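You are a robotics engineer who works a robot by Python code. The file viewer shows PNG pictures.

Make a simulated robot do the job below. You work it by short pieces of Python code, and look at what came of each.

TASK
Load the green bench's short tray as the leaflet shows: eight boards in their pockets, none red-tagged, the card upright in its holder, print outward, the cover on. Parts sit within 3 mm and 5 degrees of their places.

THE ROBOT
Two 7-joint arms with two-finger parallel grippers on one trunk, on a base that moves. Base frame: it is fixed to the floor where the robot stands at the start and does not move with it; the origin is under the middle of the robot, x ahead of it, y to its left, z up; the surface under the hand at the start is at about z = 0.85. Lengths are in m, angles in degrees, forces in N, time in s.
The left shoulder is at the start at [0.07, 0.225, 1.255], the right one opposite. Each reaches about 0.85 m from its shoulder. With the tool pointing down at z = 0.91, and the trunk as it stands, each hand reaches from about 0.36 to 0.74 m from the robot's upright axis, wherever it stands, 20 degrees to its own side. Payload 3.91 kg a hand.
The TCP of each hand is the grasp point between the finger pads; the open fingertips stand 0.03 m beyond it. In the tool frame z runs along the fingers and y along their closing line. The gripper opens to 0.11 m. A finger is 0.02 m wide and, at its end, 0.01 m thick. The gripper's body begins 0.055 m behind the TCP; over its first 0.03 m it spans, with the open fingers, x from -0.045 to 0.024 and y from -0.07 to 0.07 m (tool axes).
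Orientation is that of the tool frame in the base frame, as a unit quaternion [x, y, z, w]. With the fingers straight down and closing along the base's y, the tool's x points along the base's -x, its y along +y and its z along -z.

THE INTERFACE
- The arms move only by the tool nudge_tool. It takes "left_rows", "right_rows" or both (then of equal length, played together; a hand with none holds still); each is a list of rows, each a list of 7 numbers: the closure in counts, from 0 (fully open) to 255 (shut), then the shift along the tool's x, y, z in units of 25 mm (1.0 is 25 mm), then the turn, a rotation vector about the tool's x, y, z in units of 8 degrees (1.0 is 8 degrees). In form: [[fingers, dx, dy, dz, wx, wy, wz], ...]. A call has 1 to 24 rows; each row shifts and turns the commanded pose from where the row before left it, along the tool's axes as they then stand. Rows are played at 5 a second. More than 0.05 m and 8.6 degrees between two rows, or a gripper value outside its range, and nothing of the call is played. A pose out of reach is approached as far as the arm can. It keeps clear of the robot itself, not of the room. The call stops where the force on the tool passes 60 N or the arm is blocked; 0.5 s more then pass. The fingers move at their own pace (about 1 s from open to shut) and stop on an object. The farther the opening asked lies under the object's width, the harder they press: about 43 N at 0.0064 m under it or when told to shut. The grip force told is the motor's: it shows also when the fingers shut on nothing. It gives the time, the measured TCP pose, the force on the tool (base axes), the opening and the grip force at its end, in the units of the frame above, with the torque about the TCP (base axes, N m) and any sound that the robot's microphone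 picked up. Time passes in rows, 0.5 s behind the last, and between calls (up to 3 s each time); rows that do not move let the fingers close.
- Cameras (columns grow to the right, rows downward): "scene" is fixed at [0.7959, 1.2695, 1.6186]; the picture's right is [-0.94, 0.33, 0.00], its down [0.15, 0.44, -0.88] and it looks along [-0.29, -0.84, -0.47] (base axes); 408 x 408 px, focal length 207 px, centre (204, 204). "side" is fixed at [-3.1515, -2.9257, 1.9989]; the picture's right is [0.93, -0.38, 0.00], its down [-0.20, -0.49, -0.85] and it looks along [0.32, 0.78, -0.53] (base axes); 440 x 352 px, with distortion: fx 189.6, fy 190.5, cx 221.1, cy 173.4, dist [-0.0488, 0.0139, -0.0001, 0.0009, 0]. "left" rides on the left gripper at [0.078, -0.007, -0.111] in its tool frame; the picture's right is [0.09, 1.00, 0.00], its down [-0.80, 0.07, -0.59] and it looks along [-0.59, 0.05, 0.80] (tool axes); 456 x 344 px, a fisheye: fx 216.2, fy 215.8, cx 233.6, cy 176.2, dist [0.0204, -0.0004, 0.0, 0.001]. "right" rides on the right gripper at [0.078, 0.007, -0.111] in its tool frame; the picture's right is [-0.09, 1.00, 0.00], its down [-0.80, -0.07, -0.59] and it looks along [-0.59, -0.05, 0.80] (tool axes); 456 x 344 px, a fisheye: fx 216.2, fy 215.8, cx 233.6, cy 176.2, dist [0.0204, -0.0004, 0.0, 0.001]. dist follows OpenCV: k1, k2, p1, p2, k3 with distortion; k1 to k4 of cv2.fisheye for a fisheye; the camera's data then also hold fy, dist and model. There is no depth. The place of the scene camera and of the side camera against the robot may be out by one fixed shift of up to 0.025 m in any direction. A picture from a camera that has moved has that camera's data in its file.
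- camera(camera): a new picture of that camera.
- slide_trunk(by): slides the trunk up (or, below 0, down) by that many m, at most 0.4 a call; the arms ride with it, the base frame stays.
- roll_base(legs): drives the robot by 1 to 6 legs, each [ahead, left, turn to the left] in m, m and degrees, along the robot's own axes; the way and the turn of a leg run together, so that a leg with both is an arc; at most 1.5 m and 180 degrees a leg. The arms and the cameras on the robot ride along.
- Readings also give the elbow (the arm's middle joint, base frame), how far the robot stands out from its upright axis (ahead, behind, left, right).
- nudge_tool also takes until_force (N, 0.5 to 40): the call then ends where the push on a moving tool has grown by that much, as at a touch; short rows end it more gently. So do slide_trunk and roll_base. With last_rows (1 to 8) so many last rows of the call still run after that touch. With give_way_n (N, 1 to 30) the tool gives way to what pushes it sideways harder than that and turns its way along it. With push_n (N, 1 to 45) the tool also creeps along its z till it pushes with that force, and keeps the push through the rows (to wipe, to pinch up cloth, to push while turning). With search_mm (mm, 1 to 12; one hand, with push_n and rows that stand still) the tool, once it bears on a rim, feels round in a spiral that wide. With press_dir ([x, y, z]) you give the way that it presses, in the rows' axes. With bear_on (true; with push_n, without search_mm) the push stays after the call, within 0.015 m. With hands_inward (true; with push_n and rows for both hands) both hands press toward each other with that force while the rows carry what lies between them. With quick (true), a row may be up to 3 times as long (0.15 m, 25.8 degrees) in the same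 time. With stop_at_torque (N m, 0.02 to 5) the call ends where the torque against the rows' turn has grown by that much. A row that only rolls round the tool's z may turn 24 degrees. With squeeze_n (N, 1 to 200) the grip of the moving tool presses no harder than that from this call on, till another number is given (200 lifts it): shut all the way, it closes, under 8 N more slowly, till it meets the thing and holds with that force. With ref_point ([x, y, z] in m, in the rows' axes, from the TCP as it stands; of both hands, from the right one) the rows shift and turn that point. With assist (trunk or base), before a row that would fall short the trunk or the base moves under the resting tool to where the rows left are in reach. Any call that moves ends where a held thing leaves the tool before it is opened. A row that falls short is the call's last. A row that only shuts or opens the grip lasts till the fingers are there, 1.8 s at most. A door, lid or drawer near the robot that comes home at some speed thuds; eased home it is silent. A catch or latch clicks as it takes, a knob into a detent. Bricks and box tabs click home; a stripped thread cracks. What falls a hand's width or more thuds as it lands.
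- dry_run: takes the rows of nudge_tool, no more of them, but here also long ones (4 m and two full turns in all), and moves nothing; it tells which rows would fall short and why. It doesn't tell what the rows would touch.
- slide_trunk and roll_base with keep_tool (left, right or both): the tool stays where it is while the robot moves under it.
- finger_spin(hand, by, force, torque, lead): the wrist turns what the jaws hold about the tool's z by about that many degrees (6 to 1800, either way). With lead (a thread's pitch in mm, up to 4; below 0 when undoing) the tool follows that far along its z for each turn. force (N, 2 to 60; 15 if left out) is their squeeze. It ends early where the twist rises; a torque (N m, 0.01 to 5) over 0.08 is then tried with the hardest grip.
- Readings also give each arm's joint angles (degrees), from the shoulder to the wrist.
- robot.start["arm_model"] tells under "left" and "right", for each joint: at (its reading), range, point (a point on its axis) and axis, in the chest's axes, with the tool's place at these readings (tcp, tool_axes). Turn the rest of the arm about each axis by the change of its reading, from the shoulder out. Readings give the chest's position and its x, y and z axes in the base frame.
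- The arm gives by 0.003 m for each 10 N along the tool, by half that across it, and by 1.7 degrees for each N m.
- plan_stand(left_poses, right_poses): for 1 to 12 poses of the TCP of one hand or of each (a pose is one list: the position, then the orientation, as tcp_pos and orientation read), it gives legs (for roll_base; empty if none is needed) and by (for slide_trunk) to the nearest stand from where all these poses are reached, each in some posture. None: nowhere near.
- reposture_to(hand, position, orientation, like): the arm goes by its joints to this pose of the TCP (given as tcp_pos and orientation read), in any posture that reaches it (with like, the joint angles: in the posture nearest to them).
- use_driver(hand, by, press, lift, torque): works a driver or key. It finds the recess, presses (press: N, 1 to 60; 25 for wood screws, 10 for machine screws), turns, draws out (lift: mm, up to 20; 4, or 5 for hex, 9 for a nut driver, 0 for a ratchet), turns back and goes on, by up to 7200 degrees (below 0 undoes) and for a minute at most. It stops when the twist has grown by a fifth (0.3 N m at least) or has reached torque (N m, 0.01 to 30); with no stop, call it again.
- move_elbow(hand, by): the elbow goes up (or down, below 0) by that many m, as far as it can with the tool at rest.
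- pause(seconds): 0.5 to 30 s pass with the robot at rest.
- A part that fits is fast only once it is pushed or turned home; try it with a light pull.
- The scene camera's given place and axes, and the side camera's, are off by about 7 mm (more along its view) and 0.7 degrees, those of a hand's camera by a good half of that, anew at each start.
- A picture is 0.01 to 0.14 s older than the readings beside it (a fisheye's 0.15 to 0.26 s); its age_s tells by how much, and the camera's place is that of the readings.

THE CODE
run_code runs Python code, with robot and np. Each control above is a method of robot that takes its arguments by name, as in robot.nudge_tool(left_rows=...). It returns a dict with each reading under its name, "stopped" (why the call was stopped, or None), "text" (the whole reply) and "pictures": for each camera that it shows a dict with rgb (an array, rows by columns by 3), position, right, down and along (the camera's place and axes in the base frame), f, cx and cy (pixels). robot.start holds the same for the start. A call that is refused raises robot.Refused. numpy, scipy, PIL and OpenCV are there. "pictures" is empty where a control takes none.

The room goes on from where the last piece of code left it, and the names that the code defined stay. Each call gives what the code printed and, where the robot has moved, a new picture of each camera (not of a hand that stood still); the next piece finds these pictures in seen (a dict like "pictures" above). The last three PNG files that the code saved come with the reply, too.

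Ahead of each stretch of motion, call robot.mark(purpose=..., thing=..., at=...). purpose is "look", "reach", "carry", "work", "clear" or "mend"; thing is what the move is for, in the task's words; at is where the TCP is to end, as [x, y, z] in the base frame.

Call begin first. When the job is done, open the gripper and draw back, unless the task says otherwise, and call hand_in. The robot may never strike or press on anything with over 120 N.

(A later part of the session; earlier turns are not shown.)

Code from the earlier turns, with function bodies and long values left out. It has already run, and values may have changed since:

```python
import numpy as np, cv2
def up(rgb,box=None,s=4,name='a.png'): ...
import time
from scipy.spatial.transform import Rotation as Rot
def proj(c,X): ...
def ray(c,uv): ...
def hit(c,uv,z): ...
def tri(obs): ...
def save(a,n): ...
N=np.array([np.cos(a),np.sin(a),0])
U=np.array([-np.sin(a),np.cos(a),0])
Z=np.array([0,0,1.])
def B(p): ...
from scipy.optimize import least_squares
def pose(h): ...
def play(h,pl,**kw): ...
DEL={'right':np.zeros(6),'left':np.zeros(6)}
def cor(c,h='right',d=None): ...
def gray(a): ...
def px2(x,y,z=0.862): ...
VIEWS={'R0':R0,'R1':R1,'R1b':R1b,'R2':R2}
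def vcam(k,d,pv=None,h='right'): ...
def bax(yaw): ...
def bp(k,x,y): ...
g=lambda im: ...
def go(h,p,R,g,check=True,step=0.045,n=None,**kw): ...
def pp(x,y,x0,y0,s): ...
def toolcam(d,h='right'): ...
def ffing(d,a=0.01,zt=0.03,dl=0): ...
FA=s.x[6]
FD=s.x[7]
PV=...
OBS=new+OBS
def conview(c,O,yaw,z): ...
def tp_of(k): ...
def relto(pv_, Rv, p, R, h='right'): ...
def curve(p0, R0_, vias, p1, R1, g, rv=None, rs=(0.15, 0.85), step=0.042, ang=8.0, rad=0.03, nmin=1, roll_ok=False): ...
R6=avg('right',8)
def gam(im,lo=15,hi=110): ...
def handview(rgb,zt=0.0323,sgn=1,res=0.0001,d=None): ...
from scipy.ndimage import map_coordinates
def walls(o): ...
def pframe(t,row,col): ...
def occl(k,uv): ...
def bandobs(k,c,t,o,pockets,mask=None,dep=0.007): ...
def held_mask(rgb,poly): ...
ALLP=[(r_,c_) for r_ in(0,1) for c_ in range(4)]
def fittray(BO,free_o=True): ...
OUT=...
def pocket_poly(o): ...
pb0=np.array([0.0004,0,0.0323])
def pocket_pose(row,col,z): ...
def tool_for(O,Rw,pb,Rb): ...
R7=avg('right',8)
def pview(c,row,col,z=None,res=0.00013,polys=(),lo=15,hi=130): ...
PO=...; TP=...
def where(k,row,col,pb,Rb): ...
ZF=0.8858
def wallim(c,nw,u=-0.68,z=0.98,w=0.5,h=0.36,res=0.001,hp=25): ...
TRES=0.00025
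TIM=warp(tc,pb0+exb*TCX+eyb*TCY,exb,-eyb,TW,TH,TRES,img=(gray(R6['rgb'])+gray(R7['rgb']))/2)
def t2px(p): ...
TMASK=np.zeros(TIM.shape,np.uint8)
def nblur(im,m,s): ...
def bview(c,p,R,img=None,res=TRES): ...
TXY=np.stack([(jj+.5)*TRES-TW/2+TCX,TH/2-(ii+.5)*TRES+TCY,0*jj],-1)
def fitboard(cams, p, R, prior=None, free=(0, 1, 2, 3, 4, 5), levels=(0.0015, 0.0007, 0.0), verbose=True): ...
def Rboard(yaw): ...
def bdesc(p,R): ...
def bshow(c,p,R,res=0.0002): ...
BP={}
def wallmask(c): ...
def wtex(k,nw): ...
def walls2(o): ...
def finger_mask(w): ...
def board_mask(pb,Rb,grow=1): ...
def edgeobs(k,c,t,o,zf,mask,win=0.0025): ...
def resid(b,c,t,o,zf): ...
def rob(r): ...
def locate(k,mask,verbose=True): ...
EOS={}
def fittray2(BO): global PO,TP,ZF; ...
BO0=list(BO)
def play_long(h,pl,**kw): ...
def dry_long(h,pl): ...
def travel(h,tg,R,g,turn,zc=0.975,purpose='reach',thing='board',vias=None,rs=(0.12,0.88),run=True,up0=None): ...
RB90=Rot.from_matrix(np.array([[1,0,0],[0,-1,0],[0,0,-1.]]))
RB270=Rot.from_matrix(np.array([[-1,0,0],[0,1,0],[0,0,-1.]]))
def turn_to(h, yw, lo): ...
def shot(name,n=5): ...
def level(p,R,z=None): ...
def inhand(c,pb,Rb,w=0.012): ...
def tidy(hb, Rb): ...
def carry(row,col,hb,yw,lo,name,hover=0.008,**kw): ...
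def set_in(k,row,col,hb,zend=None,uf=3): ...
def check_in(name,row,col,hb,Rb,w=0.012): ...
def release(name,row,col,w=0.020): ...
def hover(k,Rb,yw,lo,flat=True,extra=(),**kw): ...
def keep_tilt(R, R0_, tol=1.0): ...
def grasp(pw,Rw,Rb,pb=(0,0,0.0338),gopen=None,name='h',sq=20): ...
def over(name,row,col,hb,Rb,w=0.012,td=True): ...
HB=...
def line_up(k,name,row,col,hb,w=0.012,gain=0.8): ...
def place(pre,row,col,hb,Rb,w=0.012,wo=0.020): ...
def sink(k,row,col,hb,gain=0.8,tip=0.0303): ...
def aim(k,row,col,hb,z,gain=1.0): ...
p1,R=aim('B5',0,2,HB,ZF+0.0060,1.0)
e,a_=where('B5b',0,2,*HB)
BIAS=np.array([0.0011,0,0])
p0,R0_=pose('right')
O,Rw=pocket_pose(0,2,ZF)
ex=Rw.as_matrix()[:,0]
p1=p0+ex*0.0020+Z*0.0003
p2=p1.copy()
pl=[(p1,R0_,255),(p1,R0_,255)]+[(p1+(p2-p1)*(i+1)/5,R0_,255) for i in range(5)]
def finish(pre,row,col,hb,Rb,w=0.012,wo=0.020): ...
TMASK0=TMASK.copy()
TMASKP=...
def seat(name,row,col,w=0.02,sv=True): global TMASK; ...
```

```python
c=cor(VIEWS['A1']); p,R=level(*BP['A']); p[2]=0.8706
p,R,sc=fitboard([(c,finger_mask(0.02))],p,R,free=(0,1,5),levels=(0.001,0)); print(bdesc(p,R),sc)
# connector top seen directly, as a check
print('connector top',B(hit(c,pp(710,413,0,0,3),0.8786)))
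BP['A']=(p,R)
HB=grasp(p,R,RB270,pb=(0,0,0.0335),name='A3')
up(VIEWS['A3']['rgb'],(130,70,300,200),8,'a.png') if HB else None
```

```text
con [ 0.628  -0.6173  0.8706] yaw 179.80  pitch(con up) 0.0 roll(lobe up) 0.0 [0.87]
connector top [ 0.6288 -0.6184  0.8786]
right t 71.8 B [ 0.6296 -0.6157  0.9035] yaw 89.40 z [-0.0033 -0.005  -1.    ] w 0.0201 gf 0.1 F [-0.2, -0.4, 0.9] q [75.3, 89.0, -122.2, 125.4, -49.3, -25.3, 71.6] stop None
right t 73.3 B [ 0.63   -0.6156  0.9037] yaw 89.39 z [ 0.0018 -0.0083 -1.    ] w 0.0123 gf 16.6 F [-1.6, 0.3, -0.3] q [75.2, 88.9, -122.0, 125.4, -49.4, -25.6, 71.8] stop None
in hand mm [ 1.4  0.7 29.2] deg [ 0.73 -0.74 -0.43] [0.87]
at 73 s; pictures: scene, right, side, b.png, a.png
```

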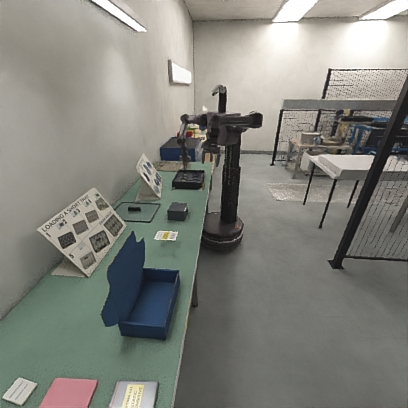

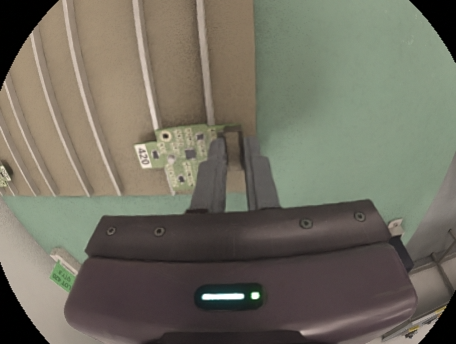

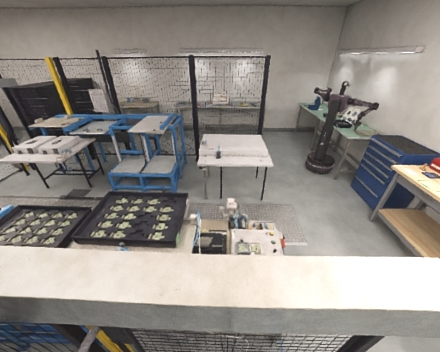

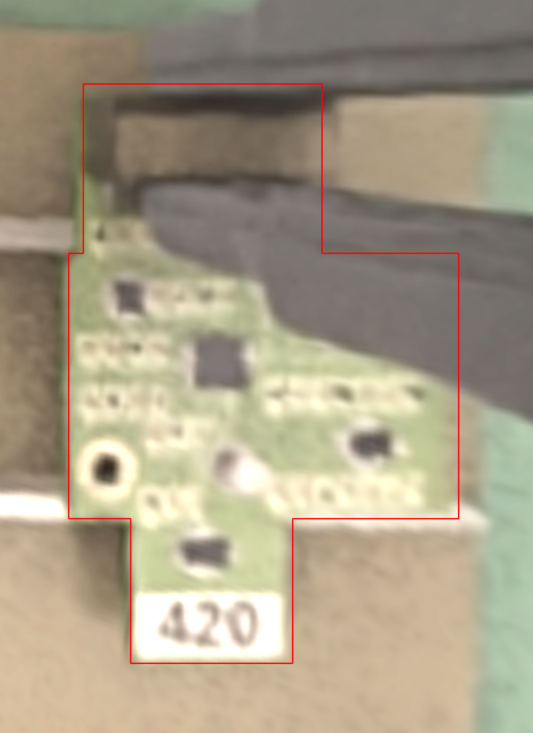

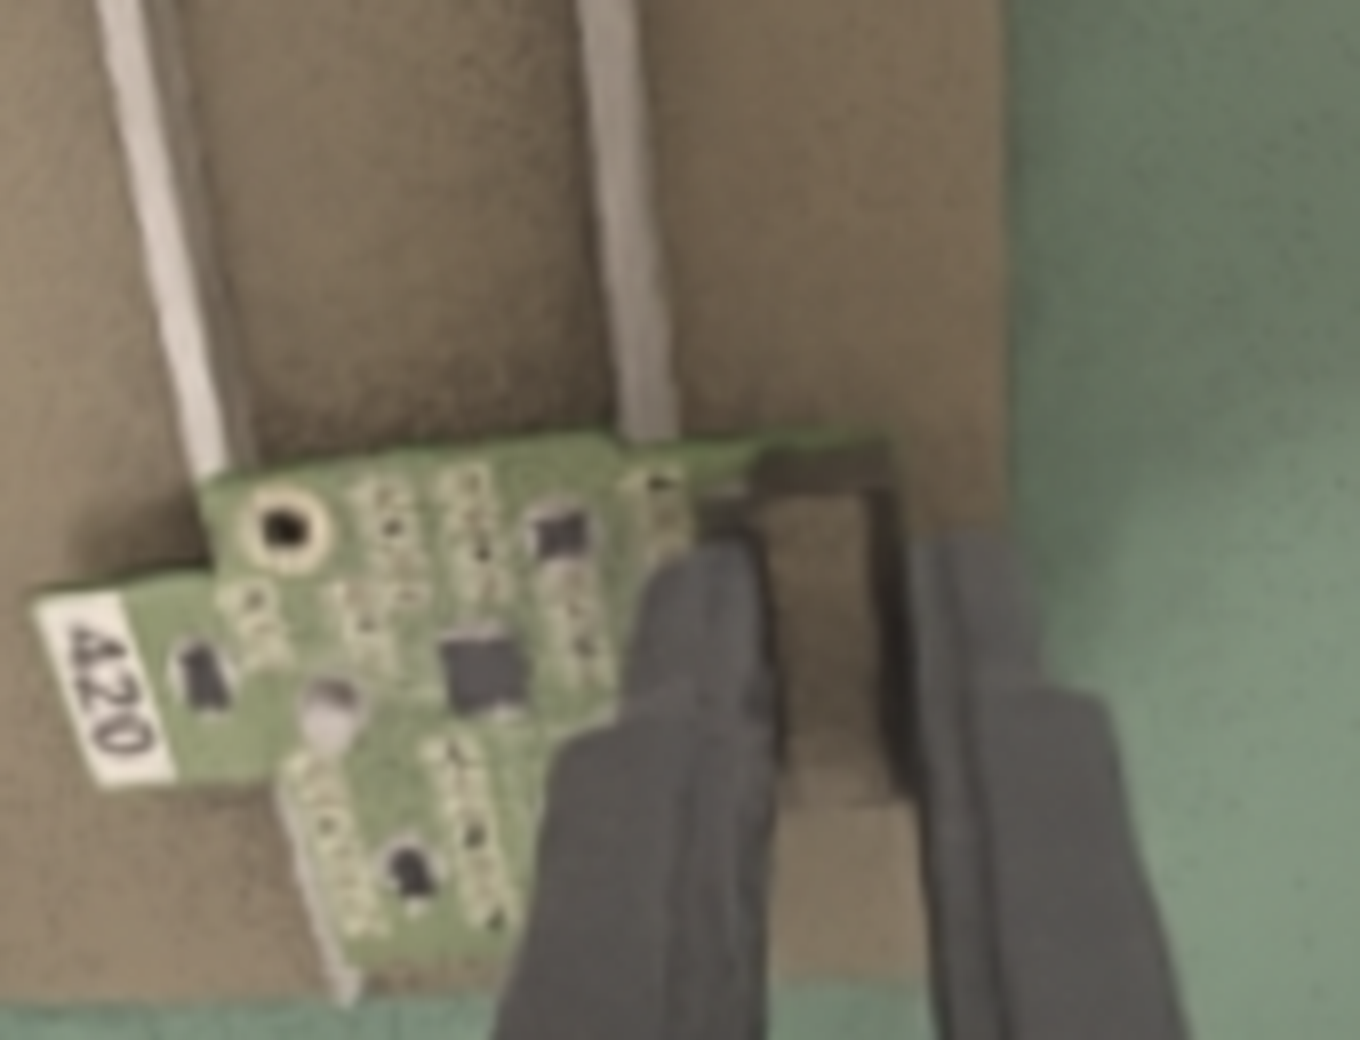

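```python
HB=(np.array([-0.0005,0,0.0333]),RB270)
r=carry(0,3,HB,270,90,'A4',hover=0.011,rs=(0.14,0.86))
if r:
    c=cor(VIEWS['A4']); tc=toolcam(DEL['right']); tc['rgb']=c['rgb']
    save(bshow(tc,*HB,0.0001),'b.png'); up(gam(c['rgb']).astype(np.uint8),(0,0,456,230),3,'a.png')
```

```text
28 rows; every row is in reach
right t 80.0 B [ 0.6177 -0.1782  0.9319] yaw -89.11 z [-0.0019  0.0083 -1.    ] w 0.0123 gf 16.6 F [-0.5, -1.0, 0.1] q [87.1, 3.3, -120.6, 64.1, -60.0, 10.0, -72.5] stop None
at 80 s; pictures: scene, right, side, b.png, a.png
```

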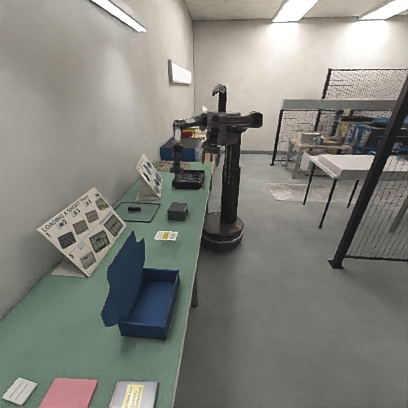

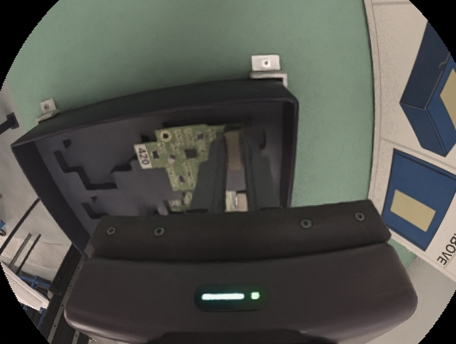

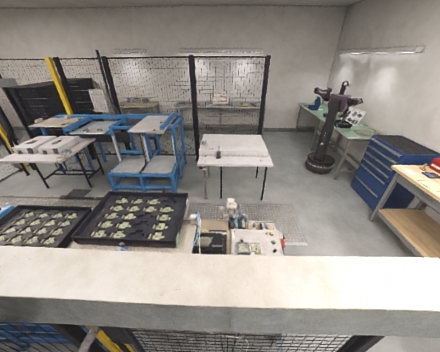

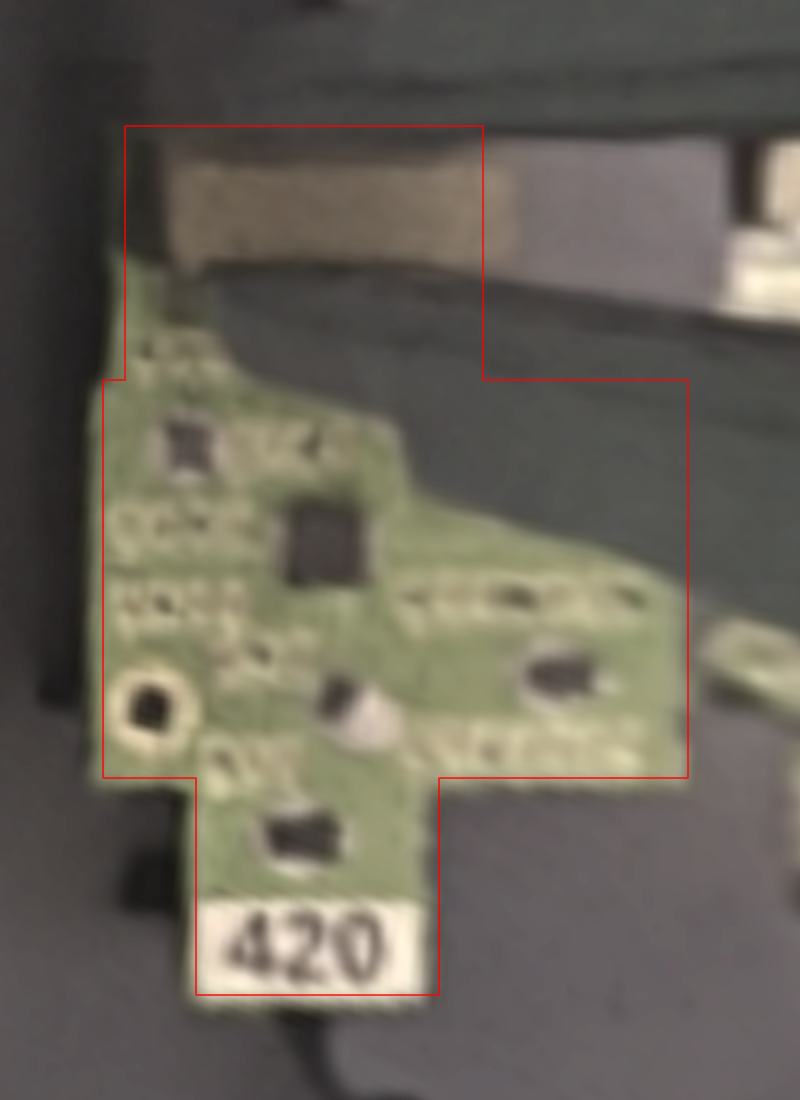

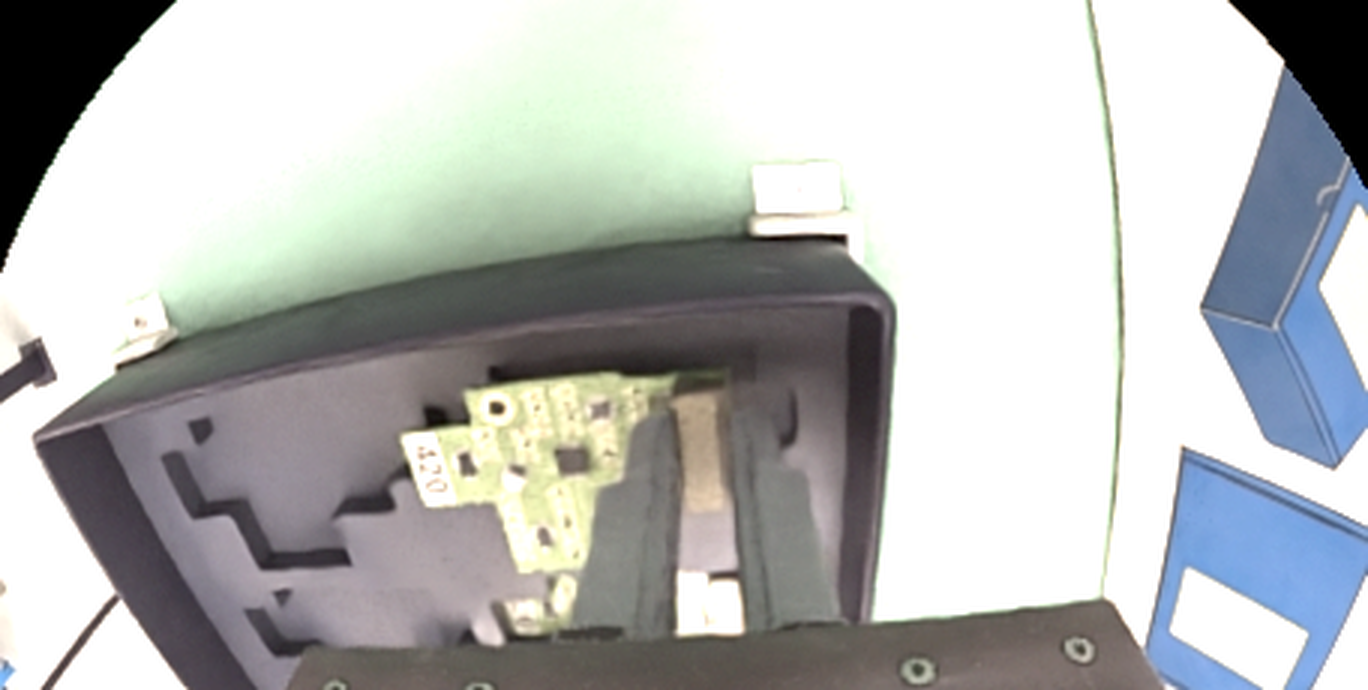

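```python
OD=dict(xl=-0.0197,xl2=-0.0175,xr=0.0388,xr2=0.0183,xtl=-0.0104,xtr=0.0139,ylt=-0.018,ylb=-0.0578,yt=-0.0795,th=0.001)
def bsegs(o):
    # outward normals
    return [(o['xl'],o['ylb']+.003,o['xl'],o['ylt']-.004,-1,0),(o['xl2'],o['ylt']+.002,o['xl2'],-0.007,-1,0),(o['xtl'],o['yt']+.011,o['xtl'],o['ylb']-.003,-1,0),
            (o['xr'],o['ylb']+.003,o['xr'],o['ylt']-.003,1,0),(o['xr2'],o['ylt']+.002,o['xr2'],-0.007,1,0),(o['xtr'],o['yt']+.011,o['xtr'],o['ylb']-.003,1,0),
            (o['xtl']+.003,o['yt'],o['xtr']-.003,o['yt'],0,-1),(o['xtr']+.003,o['ylb'],o['xr']-.003,o['ylb'],0,-1),(o['xl']+.002,o['ylb'],o['xtl']-.002,o['ylb'],0,-1),
            (o['xr2']+.003,o['ylt'],o['xr']-.003,o['ylt'],0,1)]
def outl_obs(rgb,pb,Rb,w,win=0.002):
    tc=toolcam(DEL['right']); f_=rgb.astype(np.float32); G=f_[...,1]; mk=finger_mask(w).astype(float); out=[]; M=Rb.as_matrix()
    for si,(x0,y0,x1,y1,nx,ny) in enumerate(bsegs(OD)):
        L=np.hypot(x1-x0,y1-y0); m=max(1,int(round(L/0.009)))
        for j in range(m):
            tt=(j+np.linspace(0,1,7))/m; s_=np.linspace(-win-.001,win+.001,61)
            Q=np.stack([(x0+(x1-x0)*tt)[:,None]+nx*s_,(y0+(y1-y0)*tt)[:,None]+ny*s_,np.zeros((7,61))],-1)
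            uv=proj(tc,pb+Q@M.T)
            if map_coordinates(mk,[uv[...,1],uv[...,0]],order=1).max()>0: continue
            pr=map_coordinates(G,[uv[...,1],uv[...,0]],order=3).mean(0); gr=-np.gradient(cv2.GaussianBlur(pr[None],(0,0),2)[0]); i=int(np.argmax(gr[5:-5]))+5
            if i in(5,55) or pr[max(0,i-12):i].max()-pr[i:i+12].min()<25 or pr[-1]>85: continue
            di=0.5*(gr[i-1]-gr[i+1])/(gr[i-1]-2*gr[i]+gr[i+1]); q=Q[3,30]+np.array([nx,ny,0])*(s_[i]+di*(s_[1]-s_[0]))
            out.append((si,proj(tc,pb+M@q)))
    return out
def outl_res(obs,pb,Rb,o):
    tc=toolcam(DEL['right']); M=Rb.as_matrix(); cb=M.T@(tc['position']-pb); sg=bsegs(o); r=[]
    for si,uv in obs:
        d_=M.T@ray(tc,uv); x0,y0,_,_,nx,ny=sg[si]; facing=((cb[0]-x0)*nx+(cb[1]-y0)*ny)>0
        q=cb+d_*((-o['th'] if facing else 0)-cb[2])/d_[2]; r.append((q[0]-x0)*nx+(q[1]-y0)*ny)
    return np.array(r)
HV={'R6':(pb0,RB90,0.012),'D4':(np.array([-0.0006,0,0.0326]),RB90,0.012),'B4':(np.array([-0.0024,0,0.0328]),RB90,0.012),'A4':(np.array([0.001,0,0.032]),RB270,0.012)}
HO={k:outl_obs(VIEWS[k]['rgb'],*v) for k,v in HV.items()}; print({k:len(v) for k,v in HO.items()})
ok=list(OD); x0=np.r_[[OD[k] for k in ok],np.zeros(6*4)]
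def f(x):
    o=dict(zip(ok,x[:10])); r=[]
    for j,(k,(pb,Rb,w)) in enumerate(HV.items()):
        y=x[10+6*j:16+6*j]; r+=[rob(outl_res(HO[k],pb+y[:3],Rb*Rot.from_rotvec(y[3:]),o)/0.0002),y/np.array([0.003,0.00015,0.0003 if k=='R6' else 0.0012,0.008,0.01,0.02])]
    return np.r_[np.concatenate(r),(o['xl']+o['xr']-0.0191)/1e-5,(o['th']-0.0012)/0.0006]
s=least_squares(f,x0,x_scale=0.001); OD=dict(zip(ok,s.x[:10])); print({k:round(float(v),4) for k,v in OD.items()},np.sqrt(np.mean(s.fun**2)))
for j,(k,(pb,Rb,w)) in enumerate(HV.items()):
    y=s.x[10+6*j:16+6*j]; print(k,np.round((pb+y[:3])*1000,2),np.round(np.degrees(y[3:]),2))
HB=(pb+y[:3],Rb*Rot.from_rotvec(y[3:]))
EOS['A4']=locate('A4',finger_mask(0.012)|board_mask(*HB)); print([(b['row'],b['col'],b['wi']) for b in EOS['A4']])
fittray2(BO0+sum(EOS.values(),[])); where('A4',0,3,*HB)
c=vcam('A4',DEL['right'],PV['A4'])
save(np.hstack([pview(c,r_,3,polys=[(pocket_poly(PO),(255,0,0))],hi=100) for r_ in(0,1)]),'a.png')
```

```text
{'R6': 16, 'D4': 16, 'B4': 16, 'A4': 12}
{'xl': -0.0192, 'xl2': -0.0169, 'xr': 0.0383, 'xr2': 0.0183, 'xtl': -0.0101, 'xtr': 0.0131, 'ylt': -0.0184, 'ylb': -0.0576, 'yt': -0.0788, 'th': 0.0011} 0.4822629608179803
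R6 [-1.300e-01  2.000e-02  3.219e+01] [-0.09  0.01  0.17]
D4 [-1.64  0.   33.06] [0.15 0.08 0.05]
B4 [-3.53 -0.04 34.25] [-0.05  0.01 -0.41]
A4 [ 1.730e+00 -2.000e-02  3.139e+01] [-0.26 -0.12  0.36]
A4 edges 3 nx 3 shift [-0.   1.7 -0.6] [ 0.   -0.03 -0.1 ] sd [1.1 0.8 1. ] rms 0.88
[(1, 3, 3), (1, 3, 4), (1, 3, 5)]
{'n0': 0.6219, 'u0': -0.3941, 'yaw': 0.6323, 'zm': 0.881, 'pu': 0.0719, 'pn': 0.1123} ZF 0.8866
{'xl': -0.0216, 'xl2': -0.0193, 'xr': 0.0408, 'xr2': 0.0204, 'xtl': -0.012, 'xtr': 0.0152, 'ye': 0.0099, 'ylt': -0.0163, 'ylb': -0.06, 'yt': -0.082} rms 0.4413581906609184
A4 [-0.   1.2 -0.5] [ 0.   -0.04 -0.09] | B4 [ 0.1 -0.2  0.2] [ 0.12 -0.05 -0.02] | B4b [ 1.4 -1.3 -0.8] [-0.06 -0.05 -0.09] | B5 [-0.5 -0.7 -0.1] [-0.09 -0.04 -0.07] | B6 [-0.9 -0.8 -0.2] [ 0.05  0.04 -0.  ] | D4 [-1.2 -0.8  0.6] [0.04 0.06 0.23] | D5 [ 0.7 -0.1 -0.9] [ 0.02 -0.06  0.08] | D6 [ 1.1  0.  -0.1] [ 0.07 -0.06 -0.06] | R0 [-0.   0.3  0.8] [ 0.06 -0.16 -0.1 ] | R1 [-1.1  1.6  0.3] [ 0.16 -0.01 -0.  ] | R1b [-0.3  0.3 -0.1] [-0.04 -0.02  0.14] | R6 [0.9 1.4 1.1] [ 0.14  0.06 -0.05] | R7 [ 0.1  0.3 -0.1] [ 0.07 -0.13  0.1 ] | R8 [-0.  -0.8  0.2] [0.04 0.02 0.04] | R9 [-0.2 -0.4 -0.4] [ 0.07 -0.    0.  ] | 
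board in pocket frame mm [-0.74 -1.57 11.32] deg [-0.22  0.52  0.64]
at 80 s; pictures: a.png
```

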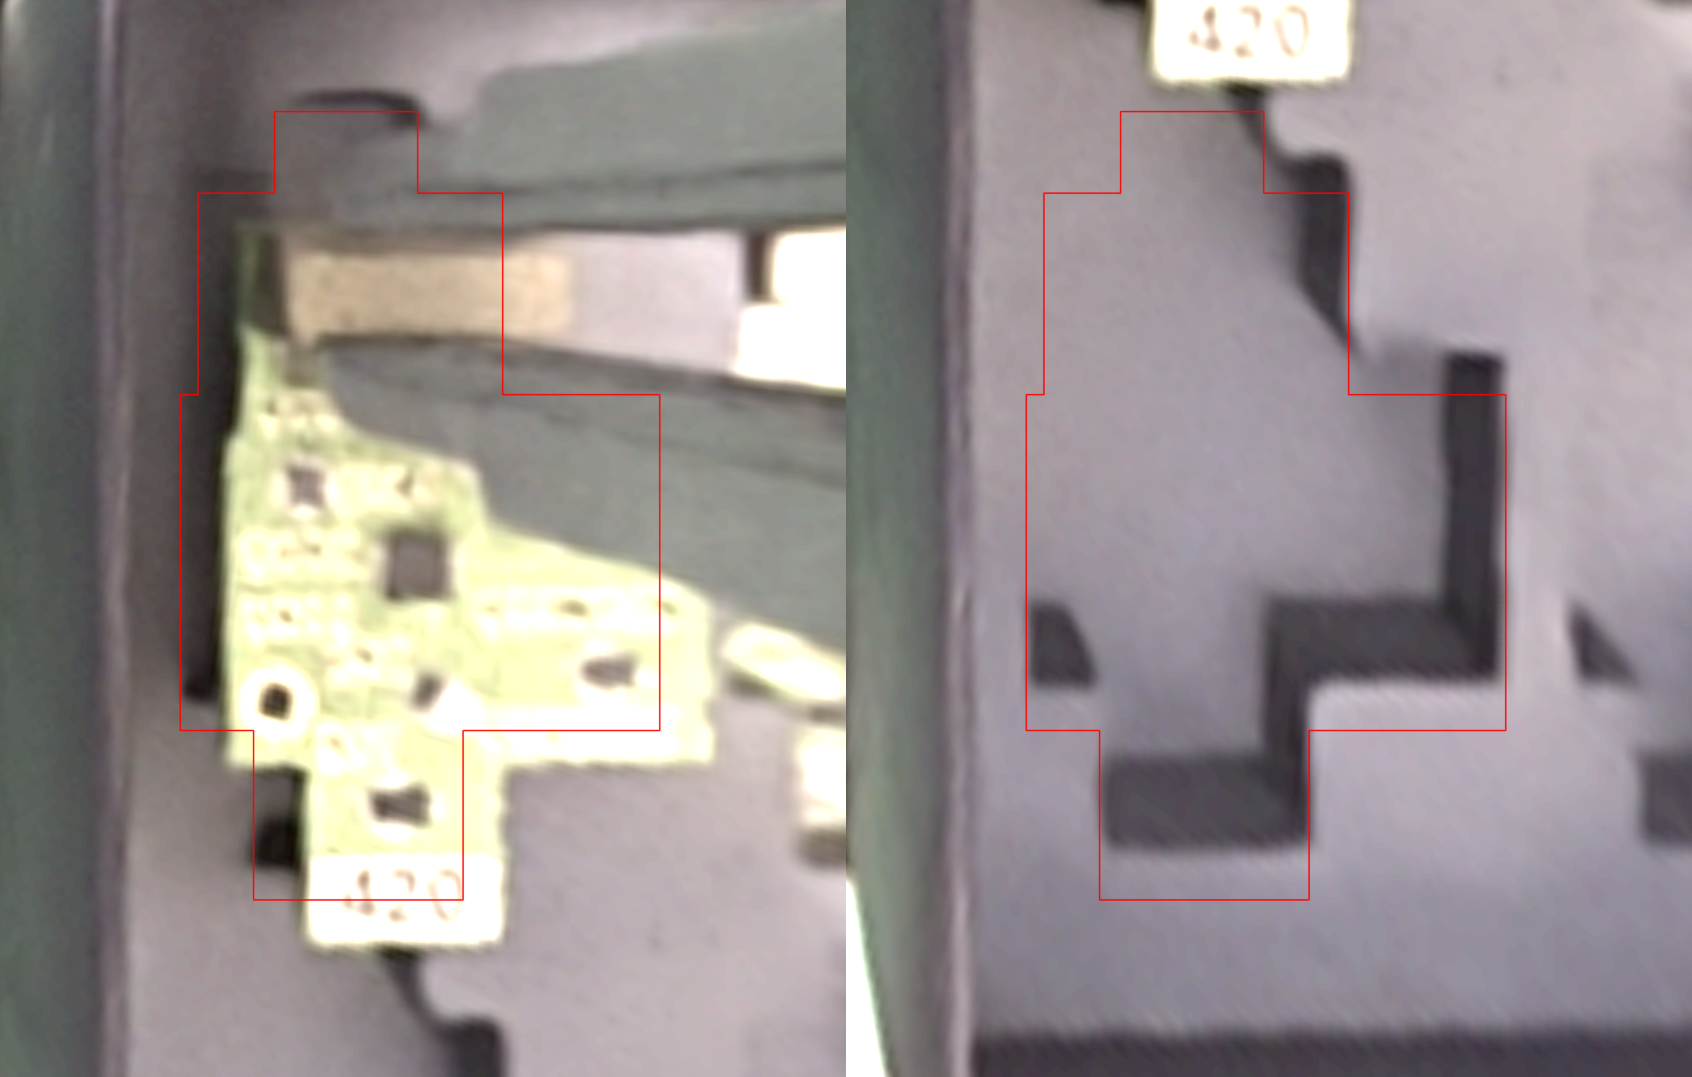

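```python
PV['A4']=np.r_[-N*0.003+U*0.0012+Z*0.002,0,0,0]
def locate(k,mask,verbose=True,pv0=None,wins=(0.004,0.0025,0.002)):
    pv=np.zeros(6) if pv0 is None else pv0
    for win in wins:
        EO=edgeobs(k,vcam(k,DEL['right'],pv),TP,PO,ZF,mask,win)
        def f(x):
            c=vcam(k,DEL['right'],x); return np.r_[rob(np.array([resid(b,c,TP,PO,ZF)/(0.3*b['px']) for b in EO])),x[:3]/0.0012,x[3:]/np.radians(0.2)]
        s=least_squares(f,pv,x_scale=0.001); pv=s.x
    sd=np.sqrt(np.diag(np.linalg.inv(s.jac.T@s.jac)))
    if verbose: print(k,'edges',len(EO),'nx',sum(b['wi']<6 for b in EO),'shift',np.round(B(pv[:3])*1000,1),np.round(np.degrees(pv[3:]),2),'sd',np.round(sd[:3]*1000,1),'rms',round(float(np.sqrt(np.mean(s.fun[:len(EO)]**2))),2))
    PV[k]=pv; return EO
def edgeobs(k,c,t,o,zf,mask,win=0.0025):
    G=gray(c['rgb']); out=[]; yy,xx=np.mgrid[:344,:456]; mk=(mask>0)|(np.hypot(xx-233.6,yy-176.2)>234)|(yy<2)
    for (row,col) in ALLP:
        O,ex,ey=pframe(t,row,col); O=O.copy(); O[2]=zf
        for wi,(x0,y0,x1,y1,nx,ny) in enumerate(walls2(o)):
            A_=O+ex*x0+ey*y0; B_=O+ex*x1+ey*y1; nn=ex*nx+ey*ny; M=(A_+B_)/2; v=c['position']-M
            sl=(v@nn)/v[2]; px=np.linalg.norm(v)/216*np.hypot(v@nn,v[2])/v[2]
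            if sl*0.009<2.0*px or px>0.0024: continue
            s_=np.linspace(-win-0.001,win+0.001,57); tt=np.linspace(0,1,9)
            uv=proj(c,(A_+(B_-A_)*tt[:,None])[:,None,:]+s_[None,:,None]*nn)
            ok=map_coordinates(mk.astype(float),[uv[:,4:-10,1],uv[:,4:-10,0]],order=1,cval=1).max(1)==0
            if ok.sum()<4: continue
            pr=map_coordinates(G,[uv[ok][...,1],uv[ok][...,0]],order=3).mean(0); gr=-np.gradient(cv2.GaussianBlur(pr[None],(0,0),2)[0])
            i=int(np.argmax(gr[6:-6]))+6
            if i in(6,len(gr)-7) or gr[i]*px/(s_[1]-s_[0])<3.5 or pr[:i].max()>115: continue
            di=0.5*(gr[i-1]-gr[i+1])/(gr[i-1]-2*gr[i]+gr[i+1]); e=s_[i]+di*(s_[1]-s_[0])
            out.append(dict(k=k,row=row,col=col,wi=wi,uv=proj(c,A_+(B_-A_)*tt[ok].mean()+nn*e),px=px,top=True))
    return out
EOS['A4']=locate('A4',finger_mask(0.012)|board_mask(*HB),pv0=PV['A4']); print([(b['row'],b['col'],b['wi']) for b in EOS['A4']])
# more point tracks on the mat (boards that have not moved), from the views at other hand yaws
def grand(verbose=True):
    global ZF,TP,PO,OD,FA,FD
    BOa=BO0+sum(EOS.values(),[]); TR=[o for o in OBS if len(o)>1]
    ks=sorted({b['k'] for b in BOa}|{k for o in TR for k,_ in o}); tk=list(TP); ok=list(PO); bk=list(OD); hk=list(HO)
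    X0=np.array([tri([(vcam(k,DEL['right'],PV[k]),uv) for k,uv in o])[0] for o in TR])
    parts=[DEL['right'],[FA,FD],[TP[k] for k in tk],[PO[k] for k in ok],[ZF],[OD[k] for k in bk],np.zeros(6*len(hk)),np.concatenate([PV[k] for k in ks]),X0.ravel()]
    cut=np.cumsum([len(p_) for p_ in parts])[:-1]; x0=np.concatenate(parts)
    byk={k:[b for b in BOa if b['k']==k] for k in ks}; idx={k:[(i,uv) for i,o in enumerate(TR) for kk,uv in o if kk==k] for k in ks}
    arr={k:dict(uv=np.array([b['uv'] for b in v]),row=np.array([b['row'] for b in v]),col=np.array([b['col'] for b in v]),wi=np.array([b['wi'] for b in v]),px=np.array([b['px'] for b in v]),top=np.array([b.get('top',False) for b in v])) for k,v in byk.items() if v}
    d0=DEL['right'].copy()
    def f(x):
        d,fg,t,o,zf,od,hp,pv,X=np.split(x,cut); t=dict(zip(tk,t)); o_=dict(zip(ok,o)); od_=dict(zip(bk,od)); pv=pv.reshape(-1,6); X=X.reshape(-1,3); r=[]
        wl=np.array(walls2(o_)); O,ex,ey=pframe(t,0,0)
        for j,k in enumerate(ks):
            c=vcam(k,d,pv[j])
            if k in arr:
                a=arr[k]; q=hit(c,a['uv'],np.where(a['top'],zf[0],t['zm']))-O; w_=wl[a['wi']]
                r.append(rob((((q@ex)+a['col']*t['pu']-w_[:,0])*w_[:,4]+((q@ey)+a['row']*t['pn']-w_[:,1])*w_[:,5])/(0.25*a['px'])))
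            if idx[k]: r.append(rob(((proj(c,X[[i for i,_ in idx[k]]])-np.array([uv for _,uv in idx[k]]))/0.3).ravel()))
        DEL['right']=d
        for j,k in enumerate(hk):
            pb,Rb,w=HV[k]; y=hp[6*j:6*j+6]; r+=[rob(outl_res(HO[k],pb+y[:3],Rb*Rot.from_rotvec(y[3:]),od_)/0.0002),y/np.array([0.003,0.00015,0.0012,0.006,0.01,0.02])]
        DEL['right']=d0
        r+=[ffing(d,fg[0],0.03,fg[1])/0.6,[fg[1]/0.0007],d[:3]/0.004,d[3:]/np.radians(0.4),(pv[:,:3]/0.001).ravel(),(pv[:,3:]/np.radians(0.18)).ravel(),
            [(o_['xl']+o_['xr']-0.0192)/1e-5,(o_['ye']+o_['yt']+0.0721)/1e-5,(od_['xl']+od_['xr']-0.0191)/1e-5,(od_['th']-0.0012)/0.0006]]
        return np.concatenate(r)
    xs=np.full(len(x0),0.001); xs[cut[1]+2]=0.1
    s=least_squares(f,x0,x_scale=xs,max_nfev=12); d,fg,t,o,zf,od,hp,pv,X=np.split(s.x,cut)
    sd=np.sqrt(np.diag(np.linalg.inv(s.jac.T@s.jac)))
    DEL['right']=d; FA,FD=fg; TP=dict(zip(tk,t)); PO=dict(zip(ok,o)); ZF=zf[0]; OD=dict(zip(bk,od))
    print('d mm',np.round(d[:3]*1000,2),np.round(sd[:3]*1000,2),'deg',np.round(np.degrees(d[3:]),2),np.round(np.degrees(sd[3:6]),2),fg,'rms',np.sqrt(np.mean(s.fun**2)))
    for D_ in(TP,PO,OD): print({k:round(float(v),4) for k,v in D_.items()})
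    print('ZF',ZF); HP={}
    for j,k in enumerate(ks): PV[k]=pv[6*j:6*j+6]; print(k,np.round(B(PV[k][:3])*1000,1),np.round(np.degrees(PV[k][3:]),2),end=' | ')
    print()
    for j,k in enumerate(hk):
        pb,Rb,w=HV[k]; y=hp[6*j:6*j+6]; HP[k]=(pb+y[:3],Rb*Rot.from_rotvec(y[3:])); print(k,np.round(HP[k][0]*1000,2),np.round(np.degrees(y[3:]),2))
    return HP
HV['A4']=(np.array([0.001,0,0.033]),RB270,0.012)
t0=time.time(); HP=grand(); print(time.time()-t0)
HB=HP['A4']; where('A4',0,3,*HB)
c=vcam('A4',DEL['right'],PV['A4'])
save(np.hstack([pview(c,r_,3,polys=[(pocket_poly(PO),(255,0,0))],hi=100) for r_ in(0,1)]),'a.png')
```

```text
A4 edges 6 nx 3 shift [-2.6  2.5  1.4] [ 0.08  0.21 -0.23] sd [1.  0.5 0.8] rms 0.43
[(1, 2, 6), (1, 3, 3), (1, 3, 4), (1, 3, 5), (1, 3, 6), (1, 3, 7)]
d mm [ 0.15  0.01 -0.39] [0.52 0.28 0.82] deg [-0.12 -0.1   0.03] [0.07 0.08 0.11] [0.00853434 0.00136402] rms 0.5412389694585598
{'n0': 0.6218, 'u0': -0.395, 'yaw': 0.616, 'zm': 0.8829, 'pu': 0.072, 'pn': 0.1121}
{'xl': -0.0214, 'xl2': -0.0191, 'xr': 0.0406, 'xr2': 0.02, 'xtl': -0.0119, 'xtr': 0.0148, 'ye': 0.0097, 'ylt': -0.0165, 'ylb': -0.0598, 'yt': -0.0818}
{'xl': -0.0197, 'xl2': -0.0173, 'xr': 0.0388, 'xr2': 0.0185, 'xtl': -0.0104, 'xtr': 0.0132, 'ylt': -0.0187, 'ylb': -0.0583, 'yt': -0.0798, 'th': 0.0011}
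ZF 0.8884437460890267
A4 [-1.8  1.3  1.3] [ 0.06  0.18 -0.14] | B4 [ 0.3 -0.   0.2] [ 0.07 -0.04 -0.01] | B4b [ 1.6 -1.1 -0.8] [-0.1  -0.04 -0.09] | B5 [-0.3 -0.5 -0. ] [-0.16 -0.04 -0.06] | B6 [-0.7 -0.6 -0.2] [0.01 0.06 0.01] | D4 [-1.1 -0.7  0.6] [-0.01  0.08  0.25] | D5 [ 0.8  0.  -1. ] [-0.02 -0.04  0.09] | D6 [ 1.3  0.1 -0.1] [ 0.03 -0.05 -0.06] | R0 [0.3 0.3 0.1] [ 0.06 -0.04  0.03] | R1 [-1.9  1.2  0.6] [ 0.11  0.05 -0.03] | R1b [-0.4 -0.3 -0.6] [-0.01  0.12  0.19] | R2 [ 0.2  0.2 -1.1] [ 0.01 -0.08  0.02] | R3 [ 0.4 -0.4  0.5] [-0.04 -0.13 -0.16] | R6 [1.  1.3 1. ] [ 0.09  0.1  -0.05] | R7 [ 0.2  0.3 -0.1] [ 0.02 -0.12  0.09] | R8 [ 0.2 -0.9  0.1] [0.01 0.04 0.02] | R9 [-0.  -0.4 -0.4] [0.04 0.01 0.  ] | 
R6 [ 0.18 -0.   31.85] [ 0.04 -0.02  0.13]
D4 [-1.43  0.   33.02] [0.11 0.1  0.02]
B4 [-3.33 -0.04 34.14] [-0.04  0.03 -0.44]
A4 [ 1.77 -0.04 31.17] [-0.3  -0.21  0.23]
22.80790662765503
board in pocket frame mm [-1.54 -3.47 11.51] deg [-0.49  0.39  0.48]
at 80 s; pictures: a.png
```

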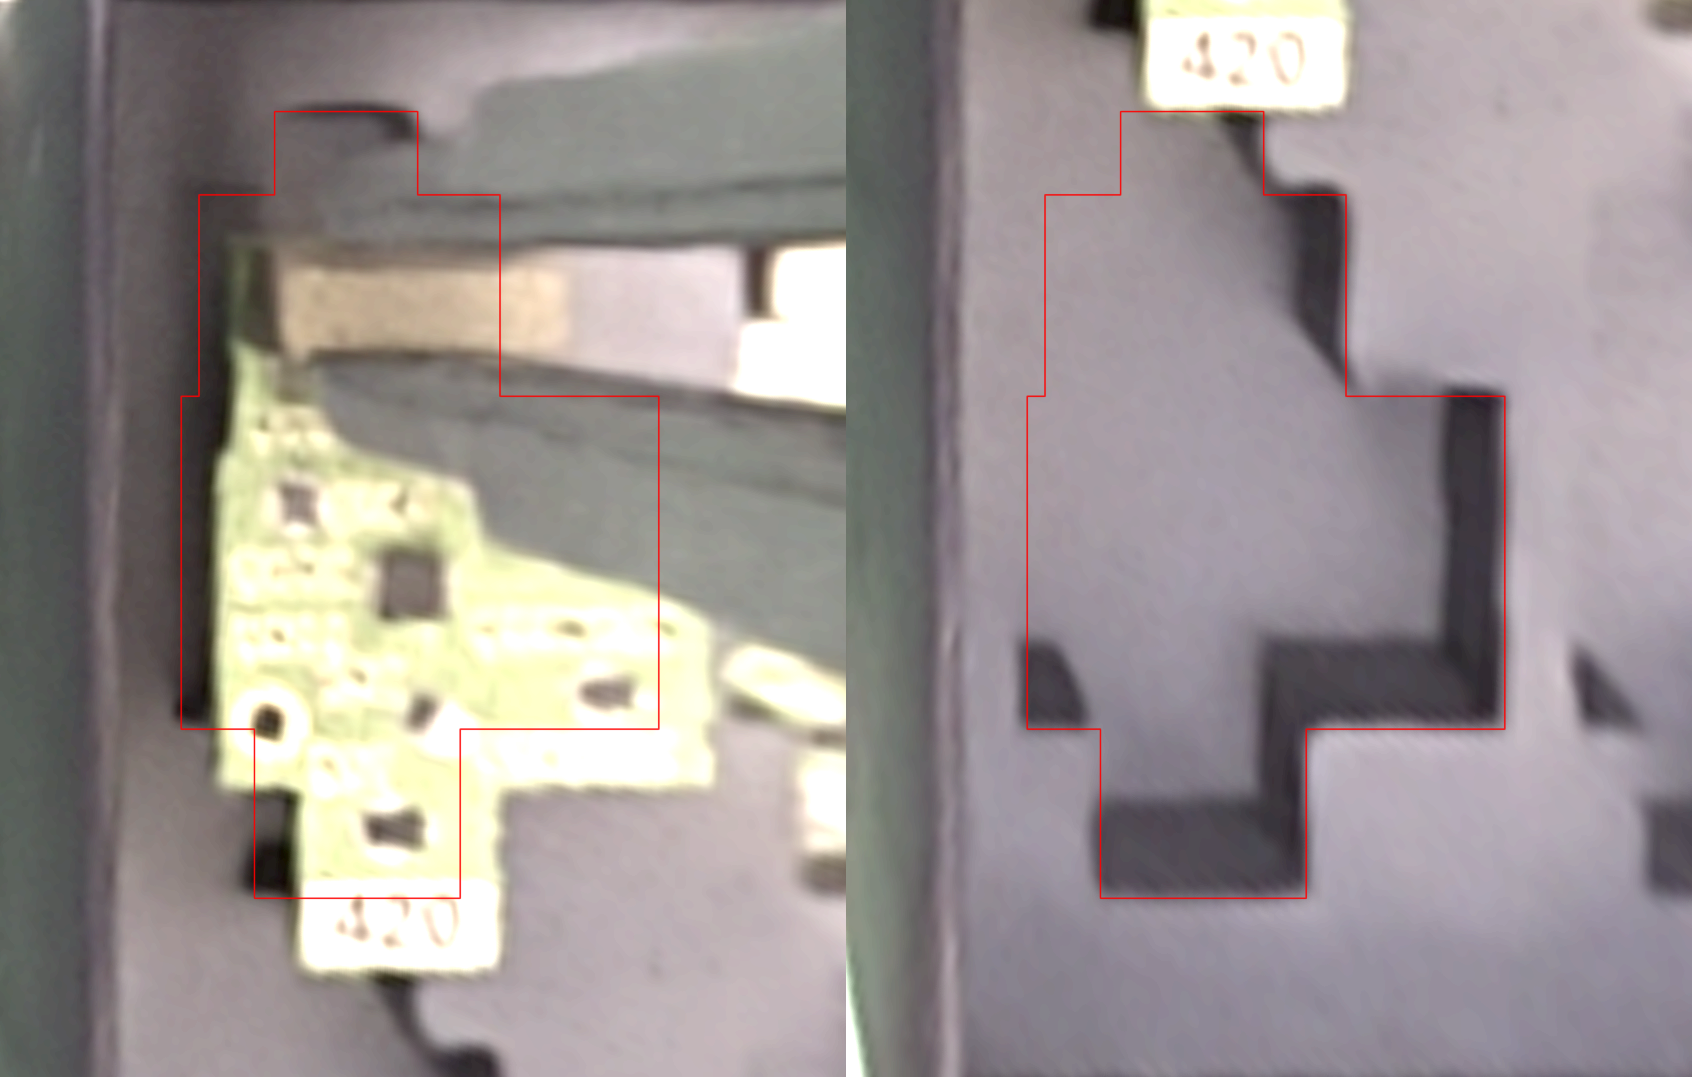

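```python
o=OD; OUT=np.array([(o['xl2'],0.0074),(o['xr2'],0.0074),(o['xr2'],o['ylt']),(o['xr'],o['ylt']),(o['xr'],o['ylb']),(o['xtr'],o['ylb']),(o['xtr'],o['yt']),(o['xtl'],o['yt']),(o['xtl'],o['ylb']),(o['xl'],o['ylb']),(o['xl'],o['ylt']),(o['xl2'],o['ylt'])])
tc=toolcam(DEL['right'])
TIM90=bview(tc,*HP['R6'],img=(gray(R6['rgb'])+gray(R7['rgb']))/2); TIM=TIM90; TMASK90=TMASK0.copy()
TIM270=bview(tc,*HP['A4'],img=gray(VIEWS['A4']['rgb']))
m=np.zeros(TIM.shape,np.uint8); cv2.fillPoly(m,[np.round(t2px(OUT)).astype(np.int32)],1); m=cv2.erode(m,np.ones((9,9),np.uint8))
m&=(bview(tc,*HP['A4'],img=finger_mask(0.012).astype(np.float32))<0.1).astype(np.uint8); m[TXY[...,1]>-0.012]=0
cv2.circle(m,tuple(np.round(t2px([0.0065,-0.0505])).astype(int).tolist()),int(0.006/TRES),0,-1); TMASK270=m
def use_t(side):
    global TIM,TMASK,TMASK0
    TIM,TMASK=(TIM90,TMASK90) if side==90 else (TIM270,TMASK270); TMASK0=TMASK
BIAS=np.array([-0.0005,0.0008,0])
def line_up(k,name,row,col,hb,w=0.012,gain=0.85,z=0.0068):
    p1,R=aim(k,row,col,hb,ZF+z,gain); p0,R0_=pose('right')
    robot.mark(purpose='carry',thing='board',at=[float(x) for x in p1])
    pa=p0+(p1-p0)*np.array([.75,.75,.5]); r=play('right',[(pa,R,255),(p1,R,255)])
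    shot(name,6); EOS[name]=locate(name,finger_mask(w)|board_mask(*hb),pv0=PV[k].copy()); return where(name,row,col,*hb)
def pview2(name,row,col,hb,hi=100):
    c=vcam(name,DEL['right'],PV[name]); return pview(c,row,col,polys=[(pocket_poly(PO),(255,0,0))],hi=hi)
e,a_=line_up('A4','A4b',0,3,HB,gain=0.9)
c=vcam('A4b',DEL['right'],PV['A4b'])
save(np.hstack([pview(c,r_,3,polys=[(pocket_poly(PO),(255,0,0))],hi=100) for r_ in(0,1)]),'a.png')
```

```text
right t 81.2 B [ 0.62   -0.1799  0.927 ] yaw -89.52 z [-0.0017  0.0011 -1.    ] w 0.0123 gf 16.5 F [-0.7, -0.3, -0.7] q [86.4, 2.9, -121.0, 62.6, -59.9, 10.4, -72.8] stop None
A4b edges 6 nx 3 shift [-1.9  1.3  1.2] [ 0.09  0.14 -0.08] sd [1.  0.5 0.8] rms 0.35
board in pocket frame mm [-1.04 -0.33  6.77] deg [-0.34 -0.08  0.06]
at 81 s; pictures: scene, right, side, a.png
```

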